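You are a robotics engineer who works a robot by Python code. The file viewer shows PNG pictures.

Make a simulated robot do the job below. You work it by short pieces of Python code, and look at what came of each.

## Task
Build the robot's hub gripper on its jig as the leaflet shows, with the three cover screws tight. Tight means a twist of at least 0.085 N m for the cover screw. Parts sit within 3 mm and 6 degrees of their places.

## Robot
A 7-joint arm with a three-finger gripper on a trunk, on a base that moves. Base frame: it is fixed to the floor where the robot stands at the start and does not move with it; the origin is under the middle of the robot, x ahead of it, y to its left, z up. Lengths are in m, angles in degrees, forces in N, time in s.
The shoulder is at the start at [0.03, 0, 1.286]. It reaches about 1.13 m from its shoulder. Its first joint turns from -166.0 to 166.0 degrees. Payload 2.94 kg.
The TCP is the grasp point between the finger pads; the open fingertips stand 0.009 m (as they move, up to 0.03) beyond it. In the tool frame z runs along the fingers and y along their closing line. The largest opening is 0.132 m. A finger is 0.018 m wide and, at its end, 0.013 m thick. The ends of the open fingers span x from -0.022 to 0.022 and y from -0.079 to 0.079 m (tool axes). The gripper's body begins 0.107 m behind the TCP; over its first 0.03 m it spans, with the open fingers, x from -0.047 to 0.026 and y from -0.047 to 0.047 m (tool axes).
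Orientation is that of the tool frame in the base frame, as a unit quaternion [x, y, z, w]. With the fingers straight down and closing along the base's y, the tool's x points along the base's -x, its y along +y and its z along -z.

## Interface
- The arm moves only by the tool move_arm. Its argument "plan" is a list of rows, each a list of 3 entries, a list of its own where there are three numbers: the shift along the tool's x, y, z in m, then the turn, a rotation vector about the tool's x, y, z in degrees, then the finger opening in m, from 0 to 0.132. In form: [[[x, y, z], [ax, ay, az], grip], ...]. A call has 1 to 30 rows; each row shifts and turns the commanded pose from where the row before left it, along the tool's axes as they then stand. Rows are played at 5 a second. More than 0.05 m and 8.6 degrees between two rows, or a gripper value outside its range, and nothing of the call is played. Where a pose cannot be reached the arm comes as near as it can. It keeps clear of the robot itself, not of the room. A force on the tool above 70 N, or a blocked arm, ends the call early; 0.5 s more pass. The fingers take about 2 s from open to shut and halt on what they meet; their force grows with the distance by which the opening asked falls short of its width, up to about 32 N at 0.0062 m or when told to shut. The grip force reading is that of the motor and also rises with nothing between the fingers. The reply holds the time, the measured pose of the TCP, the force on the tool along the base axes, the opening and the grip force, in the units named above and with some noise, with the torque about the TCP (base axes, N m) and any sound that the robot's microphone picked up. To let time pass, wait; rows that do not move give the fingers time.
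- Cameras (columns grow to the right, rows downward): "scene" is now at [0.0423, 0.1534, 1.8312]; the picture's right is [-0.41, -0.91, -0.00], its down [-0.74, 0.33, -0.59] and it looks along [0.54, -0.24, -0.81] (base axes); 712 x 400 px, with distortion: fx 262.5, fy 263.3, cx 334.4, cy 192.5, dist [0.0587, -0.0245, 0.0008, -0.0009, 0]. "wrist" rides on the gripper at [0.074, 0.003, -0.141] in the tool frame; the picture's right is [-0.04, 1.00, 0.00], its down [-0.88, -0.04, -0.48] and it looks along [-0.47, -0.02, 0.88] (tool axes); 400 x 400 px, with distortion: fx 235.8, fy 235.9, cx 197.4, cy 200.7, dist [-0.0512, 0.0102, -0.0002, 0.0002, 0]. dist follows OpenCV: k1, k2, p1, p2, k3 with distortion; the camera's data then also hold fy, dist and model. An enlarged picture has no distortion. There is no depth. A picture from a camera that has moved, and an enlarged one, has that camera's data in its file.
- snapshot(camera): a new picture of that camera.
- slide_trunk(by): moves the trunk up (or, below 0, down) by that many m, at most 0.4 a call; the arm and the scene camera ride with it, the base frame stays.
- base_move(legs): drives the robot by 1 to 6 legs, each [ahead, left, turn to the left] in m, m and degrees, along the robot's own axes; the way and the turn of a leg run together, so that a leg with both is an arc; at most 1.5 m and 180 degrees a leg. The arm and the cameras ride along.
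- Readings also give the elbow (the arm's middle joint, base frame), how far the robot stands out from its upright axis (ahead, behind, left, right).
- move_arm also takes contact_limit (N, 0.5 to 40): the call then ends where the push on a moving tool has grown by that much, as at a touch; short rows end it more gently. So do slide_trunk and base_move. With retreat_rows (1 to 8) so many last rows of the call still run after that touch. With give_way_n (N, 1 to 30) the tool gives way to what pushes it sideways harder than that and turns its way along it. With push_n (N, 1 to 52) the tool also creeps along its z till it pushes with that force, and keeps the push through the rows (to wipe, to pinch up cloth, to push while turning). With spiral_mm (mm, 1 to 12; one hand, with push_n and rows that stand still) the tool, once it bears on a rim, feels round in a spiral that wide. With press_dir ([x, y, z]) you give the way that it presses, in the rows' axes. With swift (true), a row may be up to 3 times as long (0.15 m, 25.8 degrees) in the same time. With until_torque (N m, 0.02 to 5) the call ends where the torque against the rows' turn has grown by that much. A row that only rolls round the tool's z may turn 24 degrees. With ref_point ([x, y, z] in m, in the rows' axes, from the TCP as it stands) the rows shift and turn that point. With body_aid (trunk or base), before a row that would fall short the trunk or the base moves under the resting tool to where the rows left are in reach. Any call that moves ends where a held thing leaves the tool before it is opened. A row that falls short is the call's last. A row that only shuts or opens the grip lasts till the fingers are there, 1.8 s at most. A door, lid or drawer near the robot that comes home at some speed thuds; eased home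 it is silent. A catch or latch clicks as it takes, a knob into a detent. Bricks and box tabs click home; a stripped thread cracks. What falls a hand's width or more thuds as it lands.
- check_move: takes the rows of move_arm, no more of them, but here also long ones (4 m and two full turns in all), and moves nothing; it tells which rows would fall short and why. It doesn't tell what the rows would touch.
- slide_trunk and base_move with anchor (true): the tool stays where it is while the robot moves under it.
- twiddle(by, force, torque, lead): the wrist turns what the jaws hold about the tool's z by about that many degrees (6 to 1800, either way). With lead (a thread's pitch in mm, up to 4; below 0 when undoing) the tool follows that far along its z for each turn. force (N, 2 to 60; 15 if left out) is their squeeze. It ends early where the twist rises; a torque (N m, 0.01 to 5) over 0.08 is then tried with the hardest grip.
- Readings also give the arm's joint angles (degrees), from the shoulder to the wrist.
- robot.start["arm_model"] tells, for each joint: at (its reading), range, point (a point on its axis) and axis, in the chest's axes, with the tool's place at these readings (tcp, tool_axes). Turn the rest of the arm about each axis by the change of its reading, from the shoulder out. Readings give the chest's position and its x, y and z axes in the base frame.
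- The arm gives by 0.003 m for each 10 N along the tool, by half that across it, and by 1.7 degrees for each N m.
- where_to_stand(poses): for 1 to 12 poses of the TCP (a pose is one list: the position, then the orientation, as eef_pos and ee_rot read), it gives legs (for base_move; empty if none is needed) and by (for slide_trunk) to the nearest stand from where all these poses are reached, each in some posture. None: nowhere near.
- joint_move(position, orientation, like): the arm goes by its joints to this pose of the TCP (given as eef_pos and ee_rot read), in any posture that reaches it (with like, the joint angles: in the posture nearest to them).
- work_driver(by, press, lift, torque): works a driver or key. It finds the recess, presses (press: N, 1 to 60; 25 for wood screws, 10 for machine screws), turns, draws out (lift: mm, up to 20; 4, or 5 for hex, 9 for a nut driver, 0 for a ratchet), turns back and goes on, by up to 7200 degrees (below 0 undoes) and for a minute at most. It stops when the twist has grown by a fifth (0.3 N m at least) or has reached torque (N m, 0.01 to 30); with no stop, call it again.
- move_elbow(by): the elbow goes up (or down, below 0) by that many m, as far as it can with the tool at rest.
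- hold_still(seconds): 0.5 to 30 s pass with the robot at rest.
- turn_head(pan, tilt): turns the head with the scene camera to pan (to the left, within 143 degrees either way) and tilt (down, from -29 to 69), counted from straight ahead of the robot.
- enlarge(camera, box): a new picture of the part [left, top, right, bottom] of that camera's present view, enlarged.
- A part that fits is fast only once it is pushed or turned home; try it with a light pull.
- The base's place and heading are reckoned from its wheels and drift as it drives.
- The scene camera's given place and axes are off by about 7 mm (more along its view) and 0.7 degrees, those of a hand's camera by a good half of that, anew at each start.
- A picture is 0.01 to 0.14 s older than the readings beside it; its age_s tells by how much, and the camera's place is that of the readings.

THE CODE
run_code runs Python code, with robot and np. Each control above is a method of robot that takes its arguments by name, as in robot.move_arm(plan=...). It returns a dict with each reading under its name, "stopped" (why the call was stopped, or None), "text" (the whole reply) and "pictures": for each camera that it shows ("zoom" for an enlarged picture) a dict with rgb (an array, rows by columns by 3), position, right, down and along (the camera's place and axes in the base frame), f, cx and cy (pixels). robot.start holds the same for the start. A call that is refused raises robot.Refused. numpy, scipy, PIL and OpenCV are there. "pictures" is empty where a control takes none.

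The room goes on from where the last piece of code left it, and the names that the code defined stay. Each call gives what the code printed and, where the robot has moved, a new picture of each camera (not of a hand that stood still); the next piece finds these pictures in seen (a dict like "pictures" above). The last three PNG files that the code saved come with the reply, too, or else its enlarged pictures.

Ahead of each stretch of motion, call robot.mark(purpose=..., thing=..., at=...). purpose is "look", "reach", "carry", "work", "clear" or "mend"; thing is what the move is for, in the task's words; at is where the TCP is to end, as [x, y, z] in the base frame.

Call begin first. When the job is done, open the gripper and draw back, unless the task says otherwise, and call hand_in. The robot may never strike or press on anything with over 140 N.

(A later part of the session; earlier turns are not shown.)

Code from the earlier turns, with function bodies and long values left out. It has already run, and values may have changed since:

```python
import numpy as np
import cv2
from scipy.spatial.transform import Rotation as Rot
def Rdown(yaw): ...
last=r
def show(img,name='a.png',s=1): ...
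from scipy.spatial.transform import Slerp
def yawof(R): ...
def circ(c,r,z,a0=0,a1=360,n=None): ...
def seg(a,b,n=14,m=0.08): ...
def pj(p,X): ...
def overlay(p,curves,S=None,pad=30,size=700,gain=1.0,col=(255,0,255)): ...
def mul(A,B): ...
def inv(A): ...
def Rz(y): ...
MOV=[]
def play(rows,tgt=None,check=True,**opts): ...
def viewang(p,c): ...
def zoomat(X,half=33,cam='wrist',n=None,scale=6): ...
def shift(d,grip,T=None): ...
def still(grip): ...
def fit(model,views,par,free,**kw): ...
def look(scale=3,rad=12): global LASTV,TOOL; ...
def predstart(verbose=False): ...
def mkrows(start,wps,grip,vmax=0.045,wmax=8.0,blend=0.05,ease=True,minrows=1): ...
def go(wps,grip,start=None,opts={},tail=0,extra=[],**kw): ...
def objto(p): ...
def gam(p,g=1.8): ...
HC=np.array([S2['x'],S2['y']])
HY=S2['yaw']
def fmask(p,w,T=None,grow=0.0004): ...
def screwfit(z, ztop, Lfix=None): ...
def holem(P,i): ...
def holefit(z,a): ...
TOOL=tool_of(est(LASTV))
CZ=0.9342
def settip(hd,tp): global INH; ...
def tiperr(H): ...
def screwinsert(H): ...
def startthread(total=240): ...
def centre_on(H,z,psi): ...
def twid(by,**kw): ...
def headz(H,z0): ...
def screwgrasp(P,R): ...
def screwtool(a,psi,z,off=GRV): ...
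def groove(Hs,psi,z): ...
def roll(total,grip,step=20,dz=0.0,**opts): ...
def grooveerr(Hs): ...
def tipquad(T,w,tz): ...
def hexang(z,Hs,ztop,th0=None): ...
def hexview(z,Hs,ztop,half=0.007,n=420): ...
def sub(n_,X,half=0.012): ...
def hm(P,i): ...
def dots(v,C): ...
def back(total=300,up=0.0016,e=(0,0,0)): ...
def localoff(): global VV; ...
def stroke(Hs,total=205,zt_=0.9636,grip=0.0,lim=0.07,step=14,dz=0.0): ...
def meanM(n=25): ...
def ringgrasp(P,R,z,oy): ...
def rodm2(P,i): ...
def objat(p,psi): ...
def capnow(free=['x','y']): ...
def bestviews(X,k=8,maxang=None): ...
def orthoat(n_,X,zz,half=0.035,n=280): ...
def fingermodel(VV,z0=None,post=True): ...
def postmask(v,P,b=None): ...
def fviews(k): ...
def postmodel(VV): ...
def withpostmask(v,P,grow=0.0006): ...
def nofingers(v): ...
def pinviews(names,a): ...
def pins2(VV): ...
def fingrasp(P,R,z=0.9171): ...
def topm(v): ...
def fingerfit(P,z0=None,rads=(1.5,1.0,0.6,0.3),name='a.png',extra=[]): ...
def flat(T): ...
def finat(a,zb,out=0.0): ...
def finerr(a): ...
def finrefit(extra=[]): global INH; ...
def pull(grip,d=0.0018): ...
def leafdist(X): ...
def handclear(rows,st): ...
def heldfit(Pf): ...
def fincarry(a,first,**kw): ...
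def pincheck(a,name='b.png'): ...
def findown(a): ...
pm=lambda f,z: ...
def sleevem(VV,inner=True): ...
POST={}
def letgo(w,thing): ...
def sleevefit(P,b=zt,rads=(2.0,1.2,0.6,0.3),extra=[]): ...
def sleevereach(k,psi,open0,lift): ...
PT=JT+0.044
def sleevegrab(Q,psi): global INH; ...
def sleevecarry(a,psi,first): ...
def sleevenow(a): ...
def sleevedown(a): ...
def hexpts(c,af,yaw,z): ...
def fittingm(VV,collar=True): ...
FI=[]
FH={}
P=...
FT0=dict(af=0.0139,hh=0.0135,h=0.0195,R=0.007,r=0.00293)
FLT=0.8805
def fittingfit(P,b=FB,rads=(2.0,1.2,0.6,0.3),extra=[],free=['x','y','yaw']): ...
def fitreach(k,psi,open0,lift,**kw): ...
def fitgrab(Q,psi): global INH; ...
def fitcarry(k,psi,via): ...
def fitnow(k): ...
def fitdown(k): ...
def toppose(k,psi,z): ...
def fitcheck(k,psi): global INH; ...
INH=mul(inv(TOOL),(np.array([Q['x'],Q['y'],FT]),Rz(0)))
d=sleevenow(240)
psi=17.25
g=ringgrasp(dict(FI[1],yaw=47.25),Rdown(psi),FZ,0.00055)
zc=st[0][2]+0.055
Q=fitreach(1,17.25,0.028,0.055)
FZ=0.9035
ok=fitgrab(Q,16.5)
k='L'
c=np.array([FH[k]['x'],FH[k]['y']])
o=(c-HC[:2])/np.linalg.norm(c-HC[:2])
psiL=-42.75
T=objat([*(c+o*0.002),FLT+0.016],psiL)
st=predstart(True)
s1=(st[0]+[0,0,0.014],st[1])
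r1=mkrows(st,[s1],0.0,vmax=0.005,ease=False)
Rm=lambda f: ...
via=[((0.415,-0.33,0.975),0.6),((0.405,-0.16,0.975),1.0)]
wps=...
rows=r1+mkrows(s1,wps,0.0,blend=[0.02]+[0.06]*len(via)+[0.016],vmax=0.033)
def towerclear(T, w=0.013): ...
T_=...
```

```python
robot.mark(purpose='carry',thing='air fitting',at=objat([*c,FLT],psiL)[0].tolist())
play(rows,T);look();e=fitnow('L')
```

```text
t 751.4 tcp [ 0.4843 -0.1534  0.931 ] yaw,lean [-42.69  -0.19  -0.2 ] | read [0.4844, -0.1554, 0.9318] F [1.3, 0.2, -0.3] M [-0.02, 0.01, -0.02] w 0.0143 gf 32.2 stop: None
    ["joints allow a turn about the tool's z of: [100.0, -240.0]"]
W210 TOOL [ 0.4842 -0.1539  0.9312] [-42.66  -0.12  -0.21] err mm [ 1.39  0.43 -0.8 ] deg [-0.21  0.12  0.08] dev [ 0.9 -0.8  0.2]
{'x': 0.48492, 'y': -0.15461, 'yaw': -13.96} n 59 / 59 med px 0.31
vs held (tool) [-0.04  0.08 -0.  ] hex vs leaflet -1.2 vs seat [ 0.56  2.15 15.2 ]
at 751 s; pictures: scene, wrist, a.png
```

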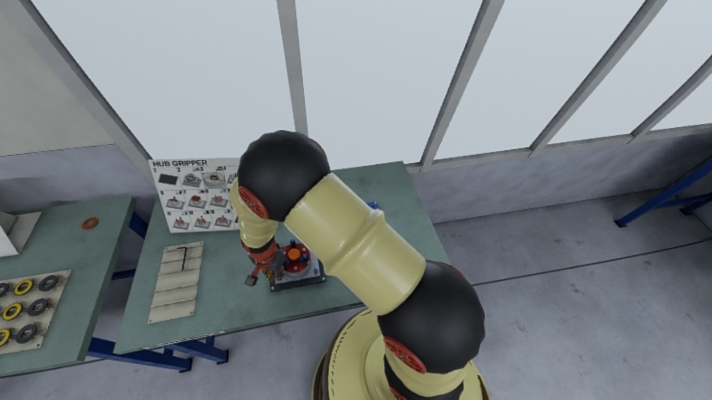

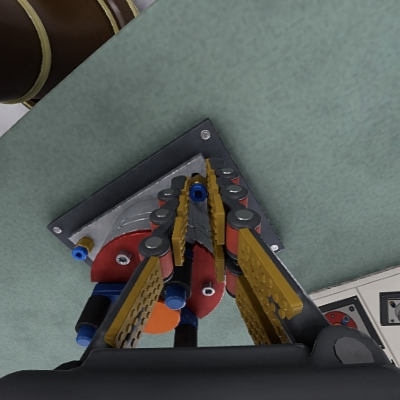

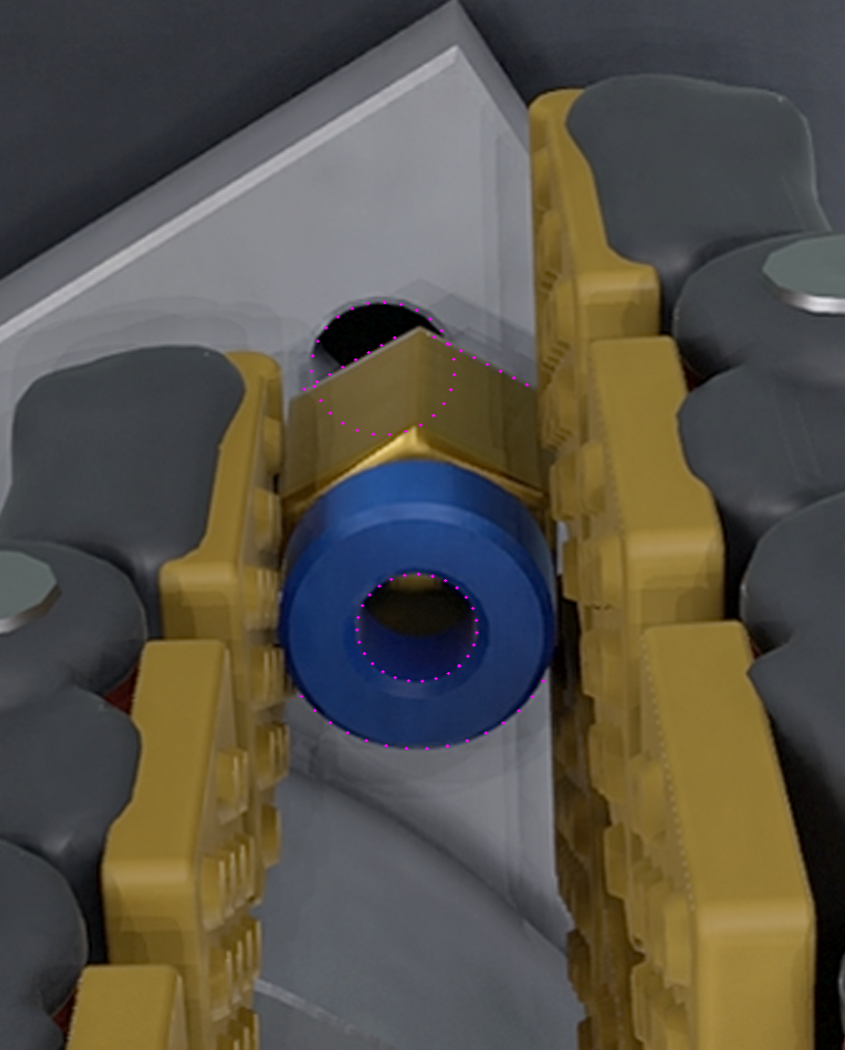

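```python
def tiltfit(k,hole=True):
    O=mul(TOOL,INH);c=np.array([FH[k]['x'],FH[k]['y']]);b=O[0][2];yw=np.degrees(np.arctan2(*O[1].apply([1,0,0])[1::-1]))
    z=zoomat([*O[0][:2],b+0.008],(30,36));zm=dict(z);zm['mask']=fmask(z,last['width']+0.0004,grow=0.0003)
    ey=TOOL[1].apply([0,1,0]);ey[2]=0;base=fittingm([zm])
    def m(P,i):
        C=base(P,i);lo=hexpts((P['x'],P['y']),P['af'],P['yaw'],b+0.001);hi=hexpts((P['x'],P['y']),P['af'],P['yaw'],b+P['hh']-0.001)
        j=np.argmin(np.linalg.norm(lo[:6,:2]-z['position'][:2],axis=1));C.append(seg(lo[j],hi[j],12,0.1))
        return [x+np.outer(x[:,2]-b,ey)*np.radians(P['t']) for x in C]
    P=dict(FT0,x=O[0][0],y=O[0][1],yaw=yw,yaw0=yw,x0=O[0][0],y0=O[0][1],z0=b,t=0.0)
    P=fit(m,[zm],P,['x','y','yaw','t'],rads=(0.8,0.5,0.3));cv=fit.curves(0);d=np.zeros(2)
    if hole:
        zh=dict(z);zh['mask']=zm['mask'].copy()
        u=pj(z,np.vstack([hexpts((P['x'],P['y']),P['af']+0.0004,P['yaw'],b),circ((P['x'],P['y']),0.0075,b+0.0195)]));cv2.fillConvexPoly(zh['mask'],cv2.convexHull(np.round(u).astype(np.int32)),1)
        va=viewang(z,c)
        H_=fit(lambda P,i:[circ((P['x'],P['y']),0.00413,0.8799,va-100,va+100,40)],[zh],dict(x=c[0],y=c[1]),['x','y'],rads=(0.4,0.25));cv+=fit.curves(0);d=np.array([H_['x'],H_['y']])-c
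    show(overlay(gam(z,1.4),cv,S=3,pad=60),'a.png');return P,d
P,d=tiltfit('L');print(d*1e3,TOOL[1].inv().apply([*d,0])*1e3,(np.array([P['x'],P['y']])-mul(TOOL,INH)[0][:2])*1e3)
```

```text
{'x': 0.48493, 'y': -0.15459, 'yaw': -15.45, 't': -0.05467} n 67 / 72 med px 0.32
{'x': 0.48424, 'y': -0.15687} n 26 / 26 med px 0.08
Traceback (most recent call last):
  File "code243", line 17, in <module>
    P,d=tiltfit('L');print(d*1e3,TOOL[1].inv().apply([*d,0])*1e3,(np.array([P['x'],P['y']])-mul(TOOL,INH)[0][:2])*1e3)
        ~~~~~~~^^^^^
  File "code243", line 16, in tiltfit
    show(overlay(gam(z,1.4),cv,S=3,pad=60),'a.png');return P,d
         ~~~~~~~^^^^^^^^^^^^^^^^^^^^^^^^^^
  File "code19", line 62, in overlay
    M=np.array([[S,0,-lo[0]*S],[0,S,-lo[1]*S]]);im=cv2.warpAffine(p['rgb'],M,tuple(((hi-lo)*S).astype(int)),flags=cv2.INTER_CUBIC)
                                                   ~~~~~~~~~~~~~~^^^^^^^^^^^^^^^^^^^^^^^^^^^^^^^^^^^^^^^^^^^^^^^^^^^^^^^^^^^^^^^^^
cv2.error: OpenCV(4.12.0) /io/opencv/modules/imgproc/src/imgwarp.cpp:2729: error: (-215:Assertion failed) (M0.type() == CV_32F || M0.type() == CV_64F) && M0.rows == 2 && M0.cols == 3 in function 'warpAffine'
at 751 s; pictures: 4080_zoom.png, 4081_zoom.png
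```

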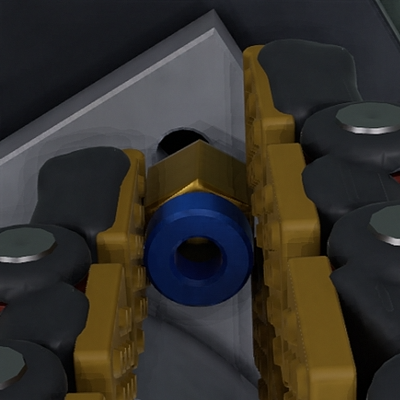

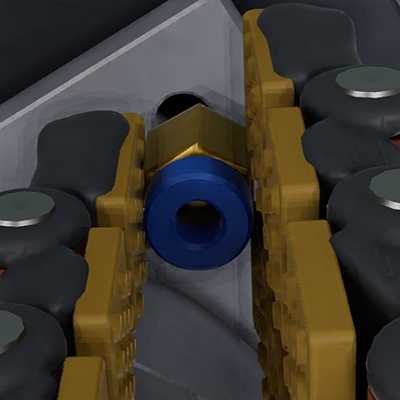

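```python
def tiltfit(k,hole=True):
    O=mul(TOOL,INH);c=np.array([FH[k]['x'],FH[k]['y']]);b=O[0][2];yw=np.degrees(np.arctan2(*O[1].apply([1,0,0])[1::-1]))
    z=zoomat([*O[0][:2],b+0.008],(30,36));zm=dict(z);zm['mask']=fmask(z,last['width']+0.0004,grow=0.0003)
    ey=TOOL[1].apply([0,1,0]);ey[2]=0;base=fittingm([zm])
    def m(P,i):
        C=base(P,i);lo=hexpts((P['x'],P['y']),P['af'],P['yaw'],b+0.001);hi=hexpts((P['x'],P['y']),P['af'],P['yaw'],b+P['hh']-0.001)
        j=np.argmin(np.linalg.norm(lo[:6,:2]-z['position'][:2],axis=1));C.append(seg(lo[j],hi[j],12,0.1))
        return [x+np.outer(x[:,2]-b,ey)*P['t']/0.02 for x in C]
    P=dict(FT0,x=O[0][0],y=O[0][1],yaw=yw,yaw0=yw,x0=O[0][0],y0=O[0][1],z0=b,t=0.0)
    P=fit(m,[zm],P,['x','y','yaw','t'],rads=(0.8,0.5,0.3));cv=fit.curves(0);d=np.zeros(2)
    if hole:
        zh=dict(z);zh['mask']=zm['mask'].copy()
        u=pj(z,np.vstack([hexpts((P['x'],P['y']),P['af']+0.0004,P['yaw'],b),circ((P['x'],P['y']),0.0075,b+0.0195)]));cv2.fillConvexPoly(zh['mask'],cv2.convexHull(np.round(u).astype(np.int32)),1)
        va=viewang(z,c)
        H_=fit(lambda P,i:[circ((P['x'],P['y']),0.00413,0.8799,va-100,va+100,40)],[zh],dict(x=c[0],y=c[1]),['x','y'],rads=(0.4,0.25));cv+=fit.curves(0);d=np.array([H_['x'],H_['y']])-c
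    show(overlay(gam(z,1.4),cv,S=3.0,pad=60),'a.png');return P,d
P,d=tiltfit('L');print(d*1e3,(np.array([P['x'],P['y']])-mul(TOOL,INH)[0][:2])*1e3,np.degrees(P['t']/0.02))
```

```text
{'x': 0.48501, 'y': -0.15451, 'yaw': -14.96, 't': -0.00017} n 68 / 72 med px 0.23
{'x': 0.48424, 'y': -0.15687} n 26 / 26 med px 0.08
[-0.0397 -0.0788] [0.1751 0.1347] -0.4775554107676425
at 751 s; pictures: a.png
```

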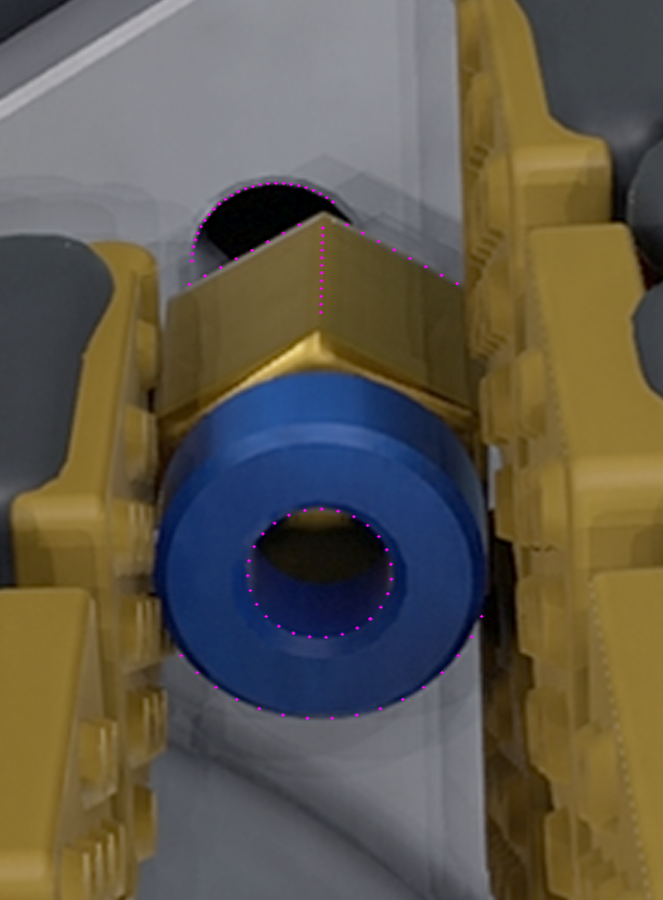

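```python
FH['L']['x']+=d[0];FH['L']['y']+=d[1];c=np.array([FH['L']['x'],FH['L']['y']])
ey=TOOL[1].apply([0,1,0]);ey[2]=0;ax=np.cross([0,0,1],ey)
O=(np.array([P['x'],P['y'],P['z0']])+ey*0.00008,Rot.from_rotvec(ax*np.radians(-0.85))*Rz(-14.7))
INH=mul(inv(TOOL),O)
Tg=mul((np.r_[c,FLT+0.0112],Rz(HY-0.3)),inv(INH));print(Tg[0],yawof(Tg[1]),towerclear(mul((np.r_[c,FLT],Rz(HY-0.3)),inv(INH)),0.019))
go([Tg],0.0,vmax=0.0012,wmax=0.6,ease=False,opts=dict(contact_limit=4));look()
P,d=tiltfit('L',hole=False);print('bottom vs hole',(np.array([P['x'],P['y']])-c)*1e3,'held vs hole',(mul(TOOL,INH)[0]-[*c,FLT])*1e3,np.degrees(P['t']/0.02))
```

```text
[ 0.4837 -0.156   0.9272] [-41.0048  -0.668   -0.8512] [np.float64(7.4), np.float64(16.2), np.float64(58.9), np.float64(96.7)]
pred-now mm [-0.7  -0.19  0.09] [ 0.15 -0.09 -0.06]
t 752.7 tcp [ 0.484  -0.1565  0.9269] yaw,lean [-40.88  -0.66  -1.01] | read [0.4822, -0.1566, 0.9275] F [-1.0, -0.3, 0.0] M [-0.01, -0.02, -0.01] w 0.0143 gf 32.3 stop: None
    ["joints allow a turn about the tool's z of: [100.0, -240.0]"]
W211 TOOL [ 0.483  -0.1562  0.9269] [-40.92  -0.6   -1.  ] err mm [-0.77 -0.24 -0.28] deg [-0.15 -0.07  0.09] dev [0.  0.1 0. ]
{'x': 0.48348, 'y': -0.15719, 'yaw': -12.2, 't': 0.00011} n 67 / 76 med px 0.4
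bottom vs hole [-0.7579 -0.3178] held vs hole [-0.7236 -0.33   10.9208] 0.319542507878303
at 753 s; pictures: scene, wrist, a.png
```

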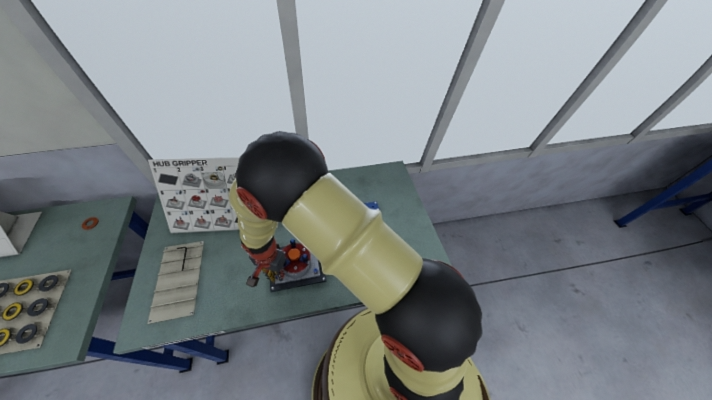

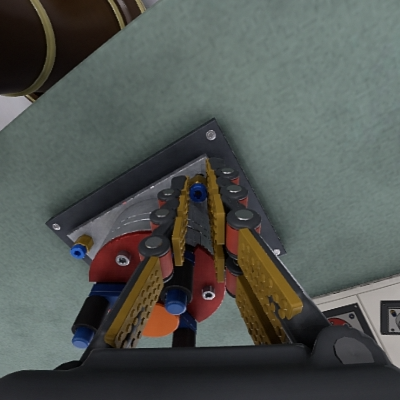

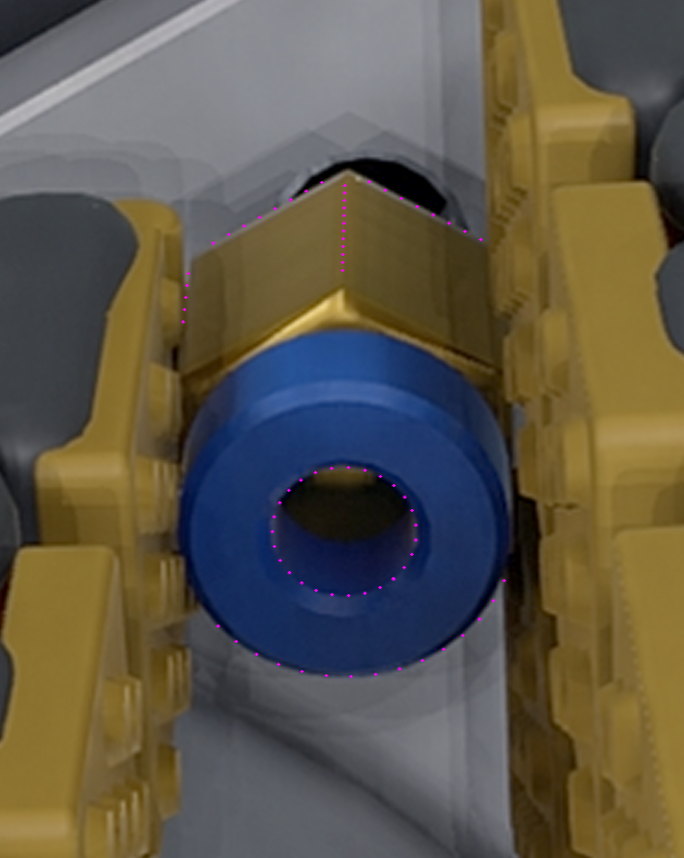

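```python
ps=predstart(True);st=(0.6*TOOL[0]+0.4*ps[0],ps[1])
go([objto([*c,FLT+0.0100]),objto([*c,FLT-0.002])],0.0,start=st,vmax=0.0009,blend=0.0003,ease=False,opts=dict(contact_limit=6));look();MOV[-1]['loaded']=True
P,d=tiltfit('L',hole=False);print('bottom vs hole',(np.array([P['x'],P['y']])-c)*1e3,'held vs hole',(mul(TOOL,INH)[0]-[*c,FLT])*1e3,np.degrees(P['t']/0.02))
```

```text
pred-now mm [0.06 0.02 0.02] [ 0.12  0.05 -0.07]
t 756.1 tcp [ 0.4855 -0.1566  0.9159] yaw,lean [-40.82  -0.63  -0.92] | read [0.4847, -0.158, 0.9166] F [-3.1, 0.3, -0.4] M [-0.02, 0.0, 0.07] w 0.0143 gf 31.5 stop: stopped in row 15: the force on the tool changed by as much as was asked; the commanded pose now lies on the row's line, as far along as the tool got
    ["joints allow a turn about the tool's z of: [100.0, -240.0]", 'heard: snap', "stopped in row 15: the force on the tool changed by as much as was asked; the commanded pose now lies on the row's line, as far along as the tool got"]
W212 TOOL [ 0.4838 -0.156   0.916 ] [-40.85  -0.61  -0.99] err mm [ 0.09 -0.12  2.09] deg [-0.1  -0.04  0.13] dev [-0.6  0.6  0.2]
{'x': 0.48408, 'y': -0.15721, 'yaw': -13.98, 't': 0.00043} n 72 / 76 med px 0.34
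bottom vs hole [-0.1562 -0.3402] held vs hole [ 0.0847 -0.1062  0.0909] 1.234553786981618
at 756 s; pictures: scene, wrist, a.png
```

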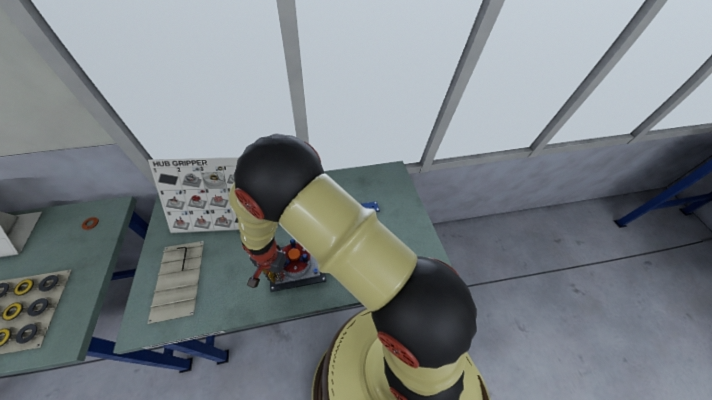

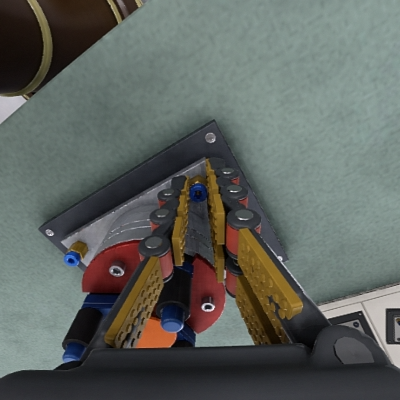

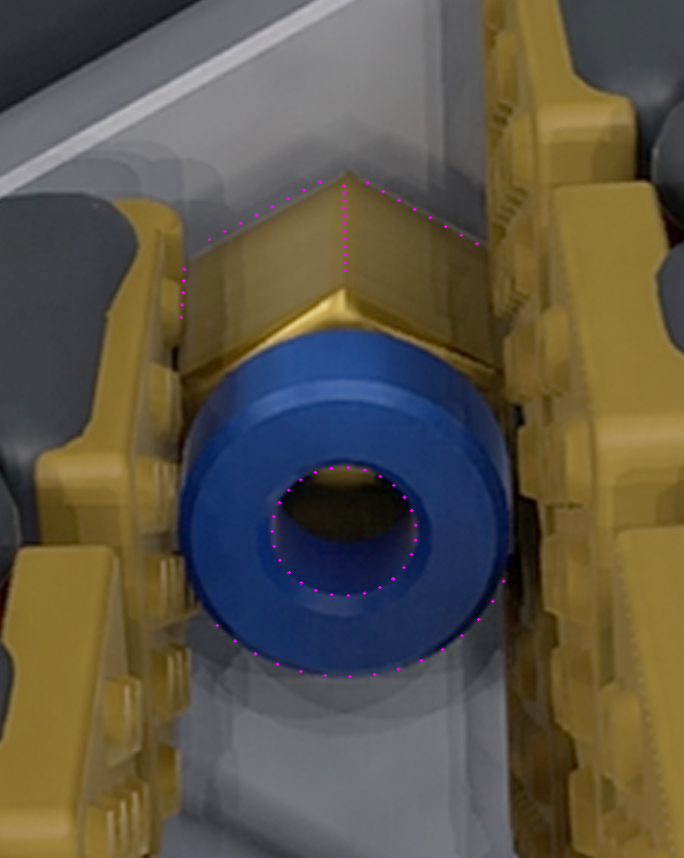

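```python
robot.mark(purpose='work',thing='air fitting',at=(TOOL[0]+[0,0,0.0004]).tolist())
z0_=TOOL[0][2]
r=play([shift([-0.0001,0,0.0002],0.0)]*2+[still(0.0)]*3);look();MOV[-1]['loaded']=True
print('rose',(TOOL[0][2]-z0_)*1e3,r.get('mean force'))
```

```text
t 757.2 tcp [ 0.4861 -0.1554  0.9178] yaw,lean [-40.97  -0.65  -1.03] | read [0.4834, -0.1566, 0.9171] F [-2.0, 0.3, 1.1] M [-0.03, 0.08, 0.01] w 0.0143 gf 32.2 stop: None
    ['mean force: [-1.56, -0.09, 0.13]', "joints allow a turn about the tool's z of: [100.0, -240.0]", 'heard: pop']
W213 TOOL [ 0.4842 -0.1559  0.9175] [-40.93  -0.71  -1.  ]  dev [-0.7 -0.8 -0.2]
rose 1.4128269492827972 [-1.56, -0.09, 0.13]
at 757 s; pictures: scene, wrist, 4132_zoom.png, 4133_zoom.png, 4134_zoom.png
```

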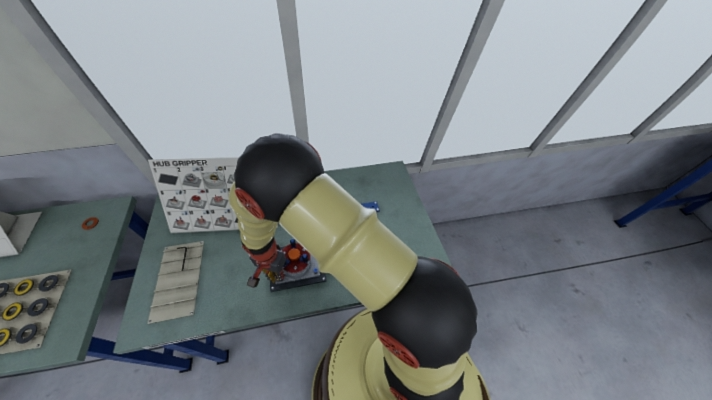

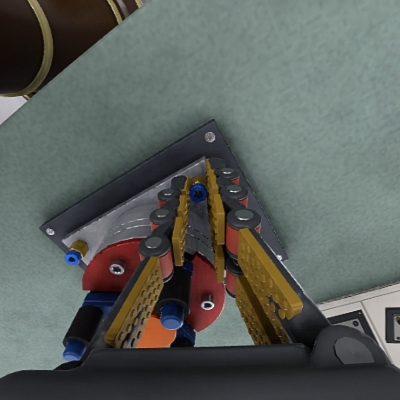

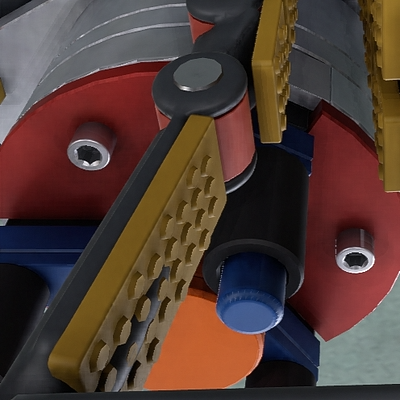

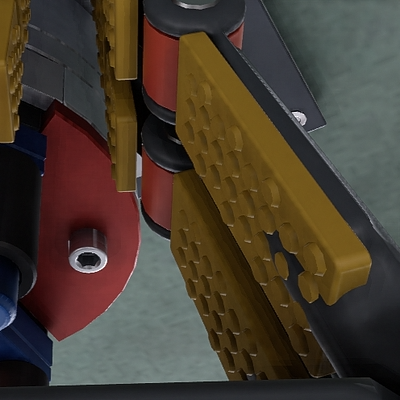

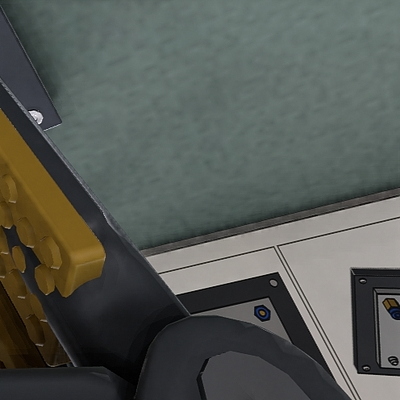

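```python
robot.mark(purpose='mend',thing='air fitting',at=objto([*c,FLT])[0].tolist())
MOV[-1]['rebase']=True
st=(TOOL[0]+[0.00025,0,0],TOOL[1]);A=objto([*c,FLT+0.009])[0];B=objto([*c,FLT+0.0175])[0];C=objto([*c,FLT+0.0115])[0];R=st[1]
rows=mkrows(st,[(A,R)],0.0,vmax=0.003,ease=False)+mkrows((A,R),[(B,R)],0.0,vmax=0.0045,ease=False)+[still(0.0)]+mkrows((B,R),[(C,R)],0.0,vmax=0.002,ease=False)
play(rows,(C,R));look();MOV[-1]['rebase']=True
P,d=tiltfit('L',hole=False);print('bottom vs hole',(np.array([P['x'],P['y']])-c)*1e3,'held vs hole',(mul(TOOL,INH)[0]-[*c,FLT])*1e3,np.degrees(P['t']/0.02))
```

```text
t 759.5 tcp [ 0.4834 -0.1563  0.9284] yaw,lean [-40.99  -0.67  -1.06] | read [0.4831, -0.1559, 0.9292] F [-0.5, 0.5, -0.1] M [0.02, 0.01, -0.01] w 0.0143 gf 32.6 stop: None
    ["joints allow a turn about the tool's z of: [100.0, -240.0]"]
W214 TOOL [ 0.4833 -0.1555  0.9283] [-40.92  -0.62  -1.02] err mm [-0.49  0.35  0.81] deg [-0.02 -0.09  0.  ] dev [ 0.8  0.4 -0.1]
{'x': 0.48381, 'y': -0.1564, 'yaw': -8.25, 't': 3e-05} n 65 / 76 med px 0.37
bottom vs hole [-0.4284  0.4711] held vs hole [-0.4382  0.3421 12.3062] 0.08110430096296238
at 760 s; pictures: scene, wrist, a.png
```

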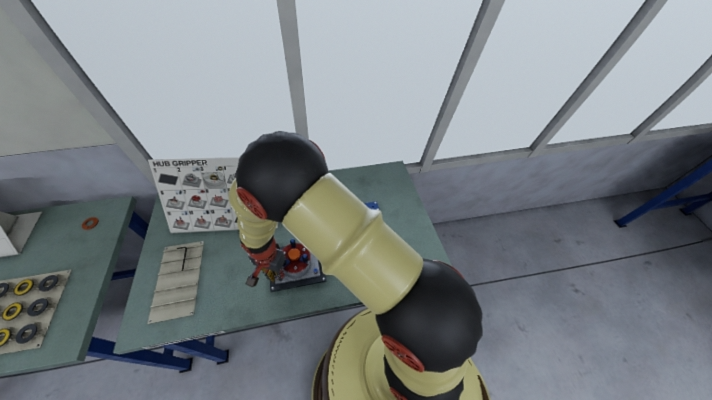

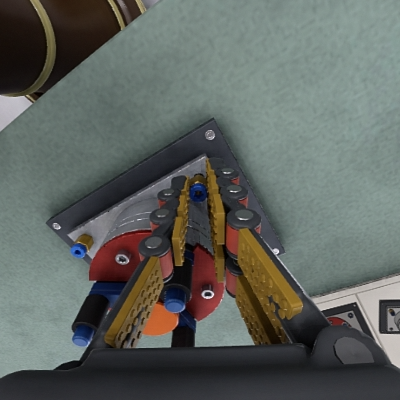

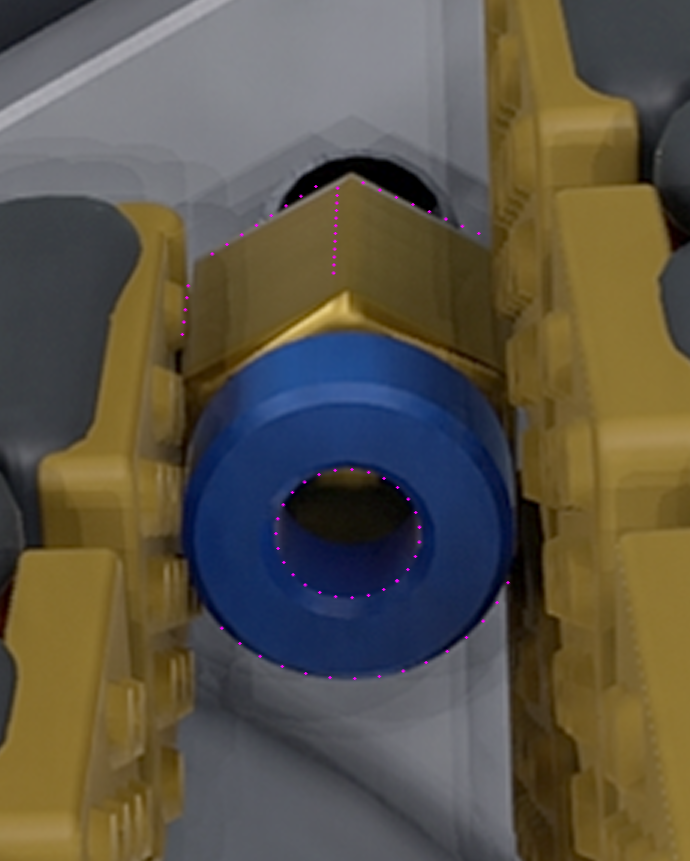

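```python
st=(TOOL[0].copy(),TOOL[1]);cc=c+[-0.0003,0]
go([objto([*cc,FLT+0.0105]),objto([*cc,FLT-0.003])],0.0,start=st,vmax=0.001,blend=0.0003,ease=False,opts=dict(contact_limit=16),tail=3);look();MOV[-1]['loaded']=True
print('held vs hole',(mul(TOOL,INH)[0]-[*c,FLT])*1e3,last.get('mean force'))
```

```text
t 763.5 tcp [ 0.4837 -0.1549  0.9162] yaw,lean [-40.87  -0.49  -0.79] | read [0.4842, -0.1554, 0.9157] F [0.3, 0.9, 12.6] M [0.0, -0.05, 0.05] w 0.0143 gf 31.8 stop: None
    ['mean force: [0.07, 0.37, 11.97]', "joints allow a turn about the tool's z of: [100.0, -240.0]", 'heard: snap']
W215 TOOL [ 0.4836 -0.1561  0.916 ] [-40.86  -0.38  -0.89] err mm [ 0.17 -0.24  3.07] deg [ 0.13 -0.24  0.07] dev [ 0.7 -1.1 -0.2]
held vs hole [ 0.0215 -0.1554  0.0693] [0.07, 0.37, 11.97]
at 764 s; pictures: scene, wrist, 4166_zoom.png, 4167_zoom.png, 4168_zoom.png
```

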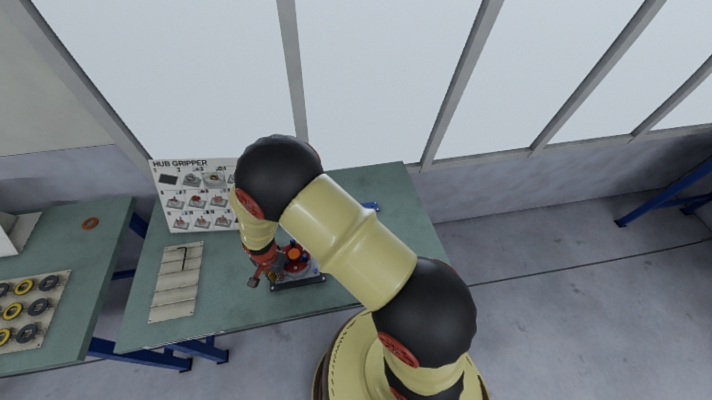

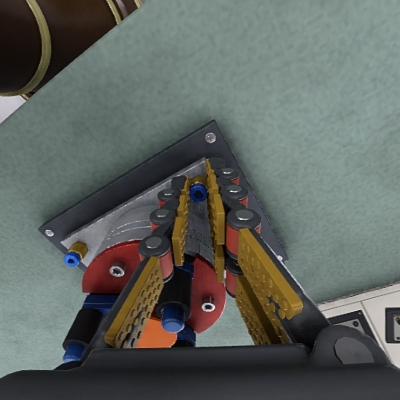

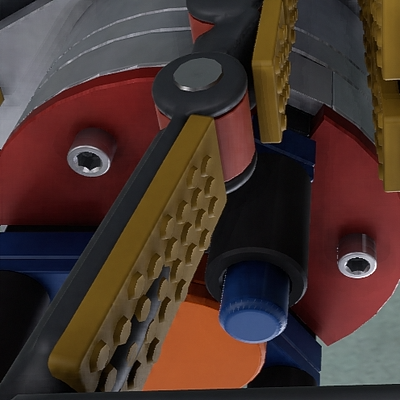

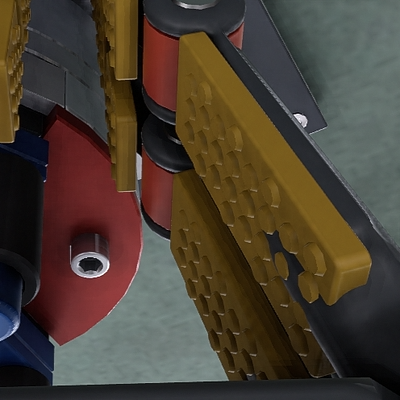

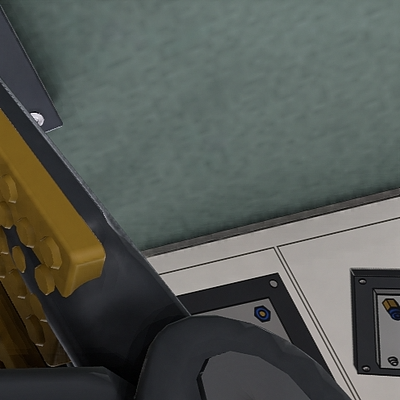

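```python
robot.mark(purpose='work',thing='air fitting',at=(TOOL[0]+[0,0,0.0003]).tolist())
z0_=TOOL[0][2]
r=play([shift([0,0,0.0013],0.0)]*2+[shift([0,0,0.0005],0.0)]+[still(0.0)]*3);look();MOV[-1]['loaded']=True
print('rose',(TOOL[0][2]-z0_)*1e3,r.get('mean force'))
```

```text
t 764.8 tcp [ 0.4837 -0.1549  0.9162] yaw,lean [-40.82  -0.5   -0.76] | read [0.4842, -0.1554, 0.9157] F [0.5, 1.2, 4.3] M [0.07, -0.09, -0.01] w 0.0143 gf 32.0 stop: None
    ['mean force: [1.78, 1.68, 4.18]', "joints allow a turn about the tool's z of: [100.0, -240.0]"]
W216 TOOL [ 0.4836 -0.1561  0.916 ] [-40.81  -0.4   -0.86]  dev [ 0.7 -1.2 -0.2]
rose 0.00645729966453068 [1.78, 1.68, 4.18]
at 765 s; pictures: scene, wrist, 4182_zoom.png, 4183_zoom.png, 4184_zoom.png
```

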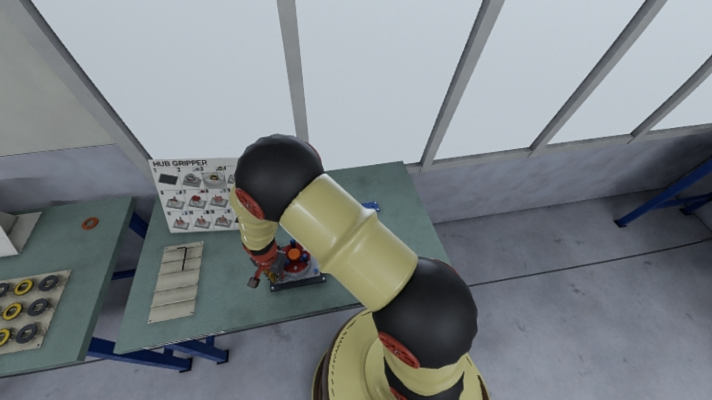

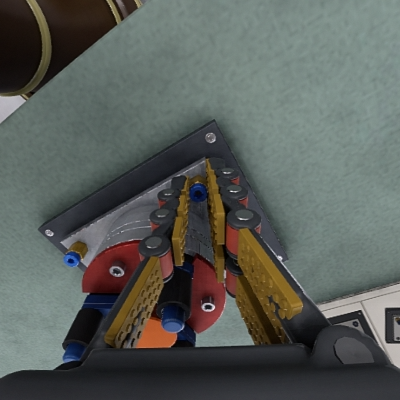

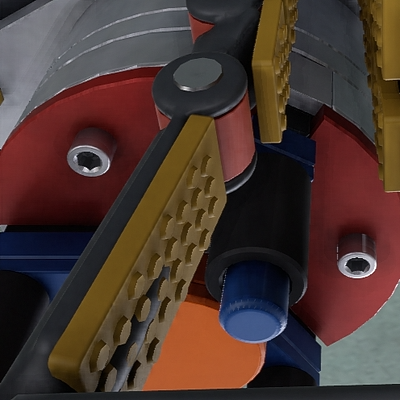

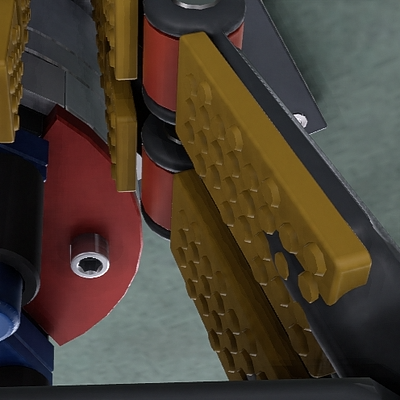

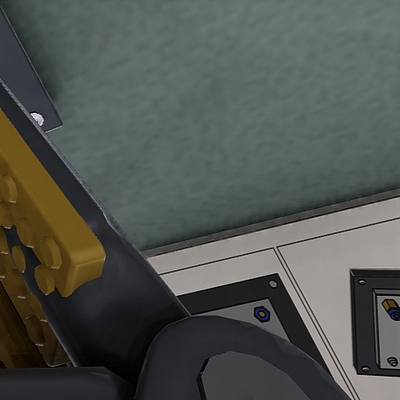

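```python
z0_=TOOL[0][2]
r=play([shift([0.0001,0.0001,0.0003],0.0)]*3+[shift([0,0,0.00025],0.0)]*11,contact_limit=6.5);look();MOV[-1]['loaded']=True
print('rose',(TOOL[0][2]-z0_)*1e3,r.get('mean force'))
```

```text
t 767.9 tcp [ 0.4849 -0.1553  0.9169] yaw,lean [-40.89  -0.49  -1.04] | read [0.4842, -0.1553, 0.9157] F [2.8, -1.9, -1.3] M [0.03, -0.1, 0.01] w 0.0143 gf 32.3 stop: stopped in row 13: the force on the tool changed by as much as was asked; the commanded pose now lies on the row's line, as far along as the tool got
    ["joints allow a turn about the tool's z of: [100.0, -240.0]", "stopped in row 13: the force on the tool changed by as much as was asked; the commanded pose now lies on the row's line, as far along as the tool got"]
W217 TOOL [ 0.4836 -0.156   0.9161] [-40.9   -0.48  -0.97]  dev [-0.2 -1.2 -0.6]
rose 0.025680466998800888 None
at 768 s; pictures: scene, wrist, 4198_zoom.png, 4199_zoom.png, 4200_zoom.png
```

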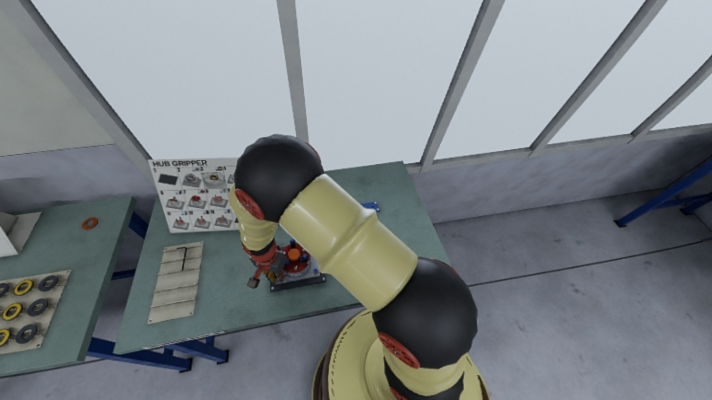

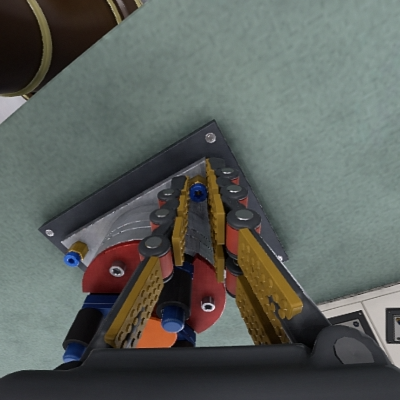

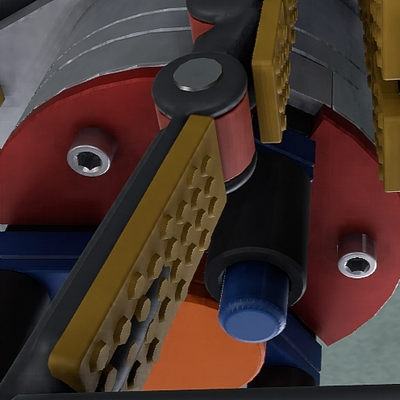

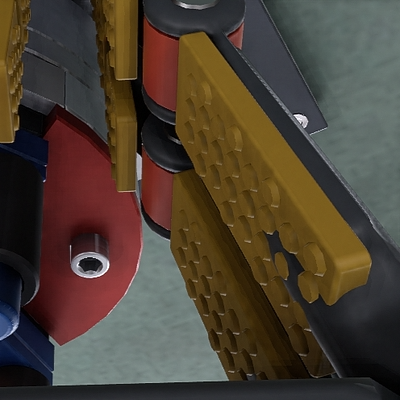

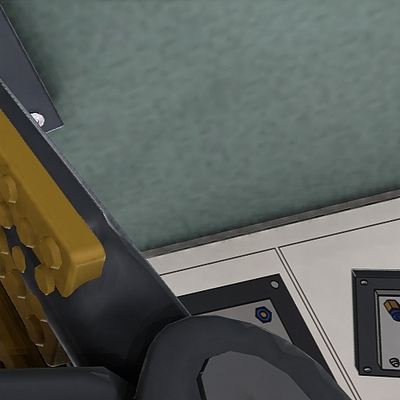

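```python
end=np.array([0.44,-0.135,1.10])
robot.mark(purpose='clear',thing='air fitting',at=end.tolist())
r=play([shift([0.0002,-0.0001,-0.0016],0.0195)]+[still(0.0195)]*2);look();MOV[-1]['rebase']=True
print(r['width'],r.get('mean force'))
if r['width']>0.018 and 'pop' not in r['text']:
    st=(TOOL[0].copy(),TOOL[1]);R=Rdown(-41);s1=(st[0]+[0,0,0.02],st[1])
    rows=mkrows(st,[s1],0.0195,vmax=0.01,ease=False)+mkrows(s1,[(s1[0]+[-0.002,0.006,0.04],R),(np.array([0.468,-0.142,1.025]),R),(end,R)],[0.0195,0.0195,0.10],blend=0.02,vmax=0.028)
    T_=st
    for r_,h_ in zip(rows,handclear(rows,st)):
        T_=mul(T_,(np.array(r_[0]),Rot.from_rotvec(np.radians(r_[1]))));print(np.round(T_[0],4),r_[2],[float(x) for x in towerclear(T_,r_[2])],h_)
```

```text
t 768.8 tcp [ 0.4834 -0.1543  0.9155] yaw,lean [-40.84  -0.62  -0.99] | read [0.4839, -0.1566, 0.9156] F [0.0, 0.2, 0.1] M [-0.01, 0.02, -0.01] w 0.02 gf 0.1 stop: None
    ['mean force: [0.3, -0.32, 0.29]', "joints allow a turn about the tool's z of: [100.0, -240.0]"]
W218 TOOL [ 0.4831 -0.1553  0.9153] [-40.9   -0.54  -1.07]  dev [ 0.7 -1.  -0.3]
0.02 [0.3, -0.32, 0.29]
[ 0.4831 -0.1553  0.922 ] 0.0195 [8.2, 17.1, 59.8, 98.2] 194.0
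[ 0.4831 -0.1553  0.9286] 0.0195 [8.2, 17.1, 60.5, 99.9] 196.0
[ 0.4831 -0.1553  0.9353] 0.0195 [8.4, 17.1, 61.8, 100.5] 197.0
[ 0.4827 -0.1542  0.9429] 0.0195 [11.7, 18.2, 65.1, 102.4] 200.0
[ 0.4817 -0.1516  0.9605] 0.0195 [14.8, 20.9, 71.1, 108.6] 207.0
[ 0.4782 -0.1478  0.9855] 0.0195 [29.3, 25.0, 79.6, 120.9] 220.0
[ 0.4719 -0.1442  1.01  ] 0.0195 [53.0, 30.1, 88.8, 136.2] 238.0
[ 0.4644 -0.1412  1.0342] 0.1 [78.0, 59.4, 82.1, 135.0] 257.0
[ 0.4557 -0.1389  1.0581] 0.1 [103.3, 79.3, 98.3, 156.8] 276.0
[ 0.449  -0.1372  1.0759] 0.1 [122.3, 93.5, 112.8, 173.9] 291.0
[ 0.4445 -0.1361  1.0878] 0.1 [135.0, 103.1, 123.1, 185.4] 301.0
[ 0.4419 -0.1355  1.095 ] 0.1 [142.6, 109.2, 129.5, 192.4] 306.0
[ 0.4405 -0.1351  1.0986] 0.1 [146.4, 112.3, 132.8, 196.0] 309.0
[ 0.44  -0.135  1.1  ] 0.1 [147.9, 113.6, 134.1, 197.4] 311.0
at 769 s; pictures: scene, wrist, 4214_zoom.png, 4215_zoom.png, 4216_zoom.png
```

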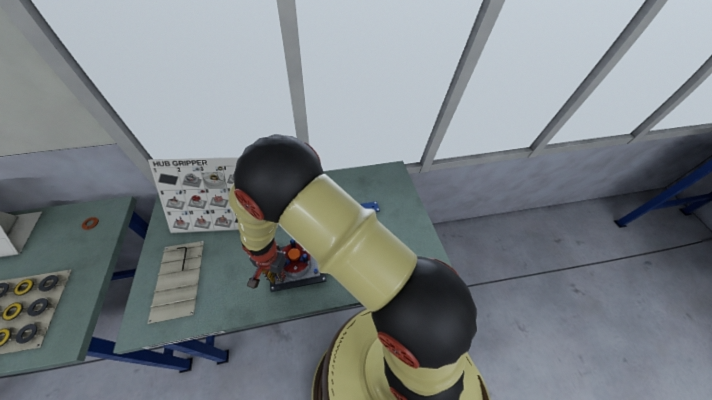

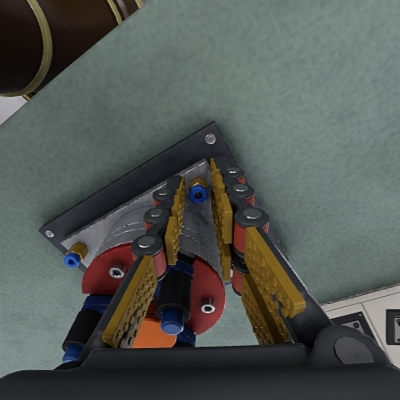

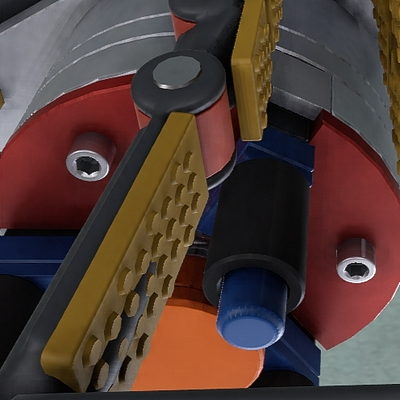

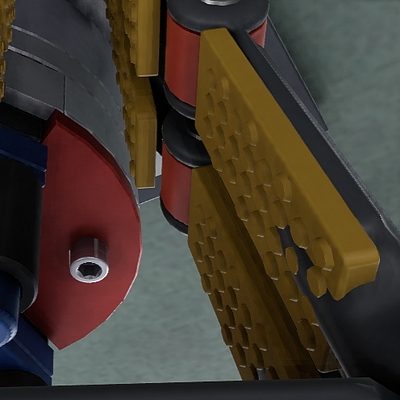

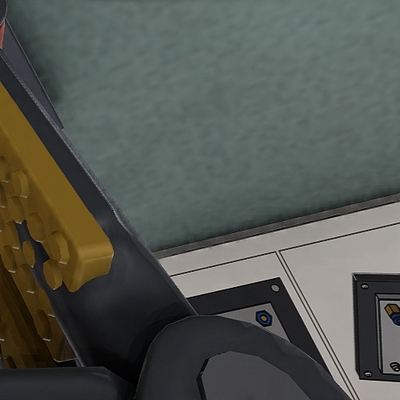

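```python
r=play(rows,(end,R));look()
z=zoomat([*HC[:2],0.92],(85,85));show(gam(z,1.5),'a.png')
```

```text
t 772.1 tcp [ 0.4417 -0.1362  1.1013] yaw,lean [-41.15   0.05   0.22] | read [0.441, -0.1363, 1.0991] F [0.4, -0.3, -0.2] M [-0.02, -0.03, -0.01] w 0.1004 gf 0.1 stop: None
    ["joints allow a turn about the tool's z of: [90.0, -240.0]"]
W219 TOOL [ 0.441  -0.1359  1.1002] [-41.17   0.03   0.23] err mm [ 1.01 -0.88  0.23] deg [ 0.23 -0.03 -0.17] dev [ 0.5  0.1 -0.8]
at 772 s; pictures: scene, wrist, a.png
```

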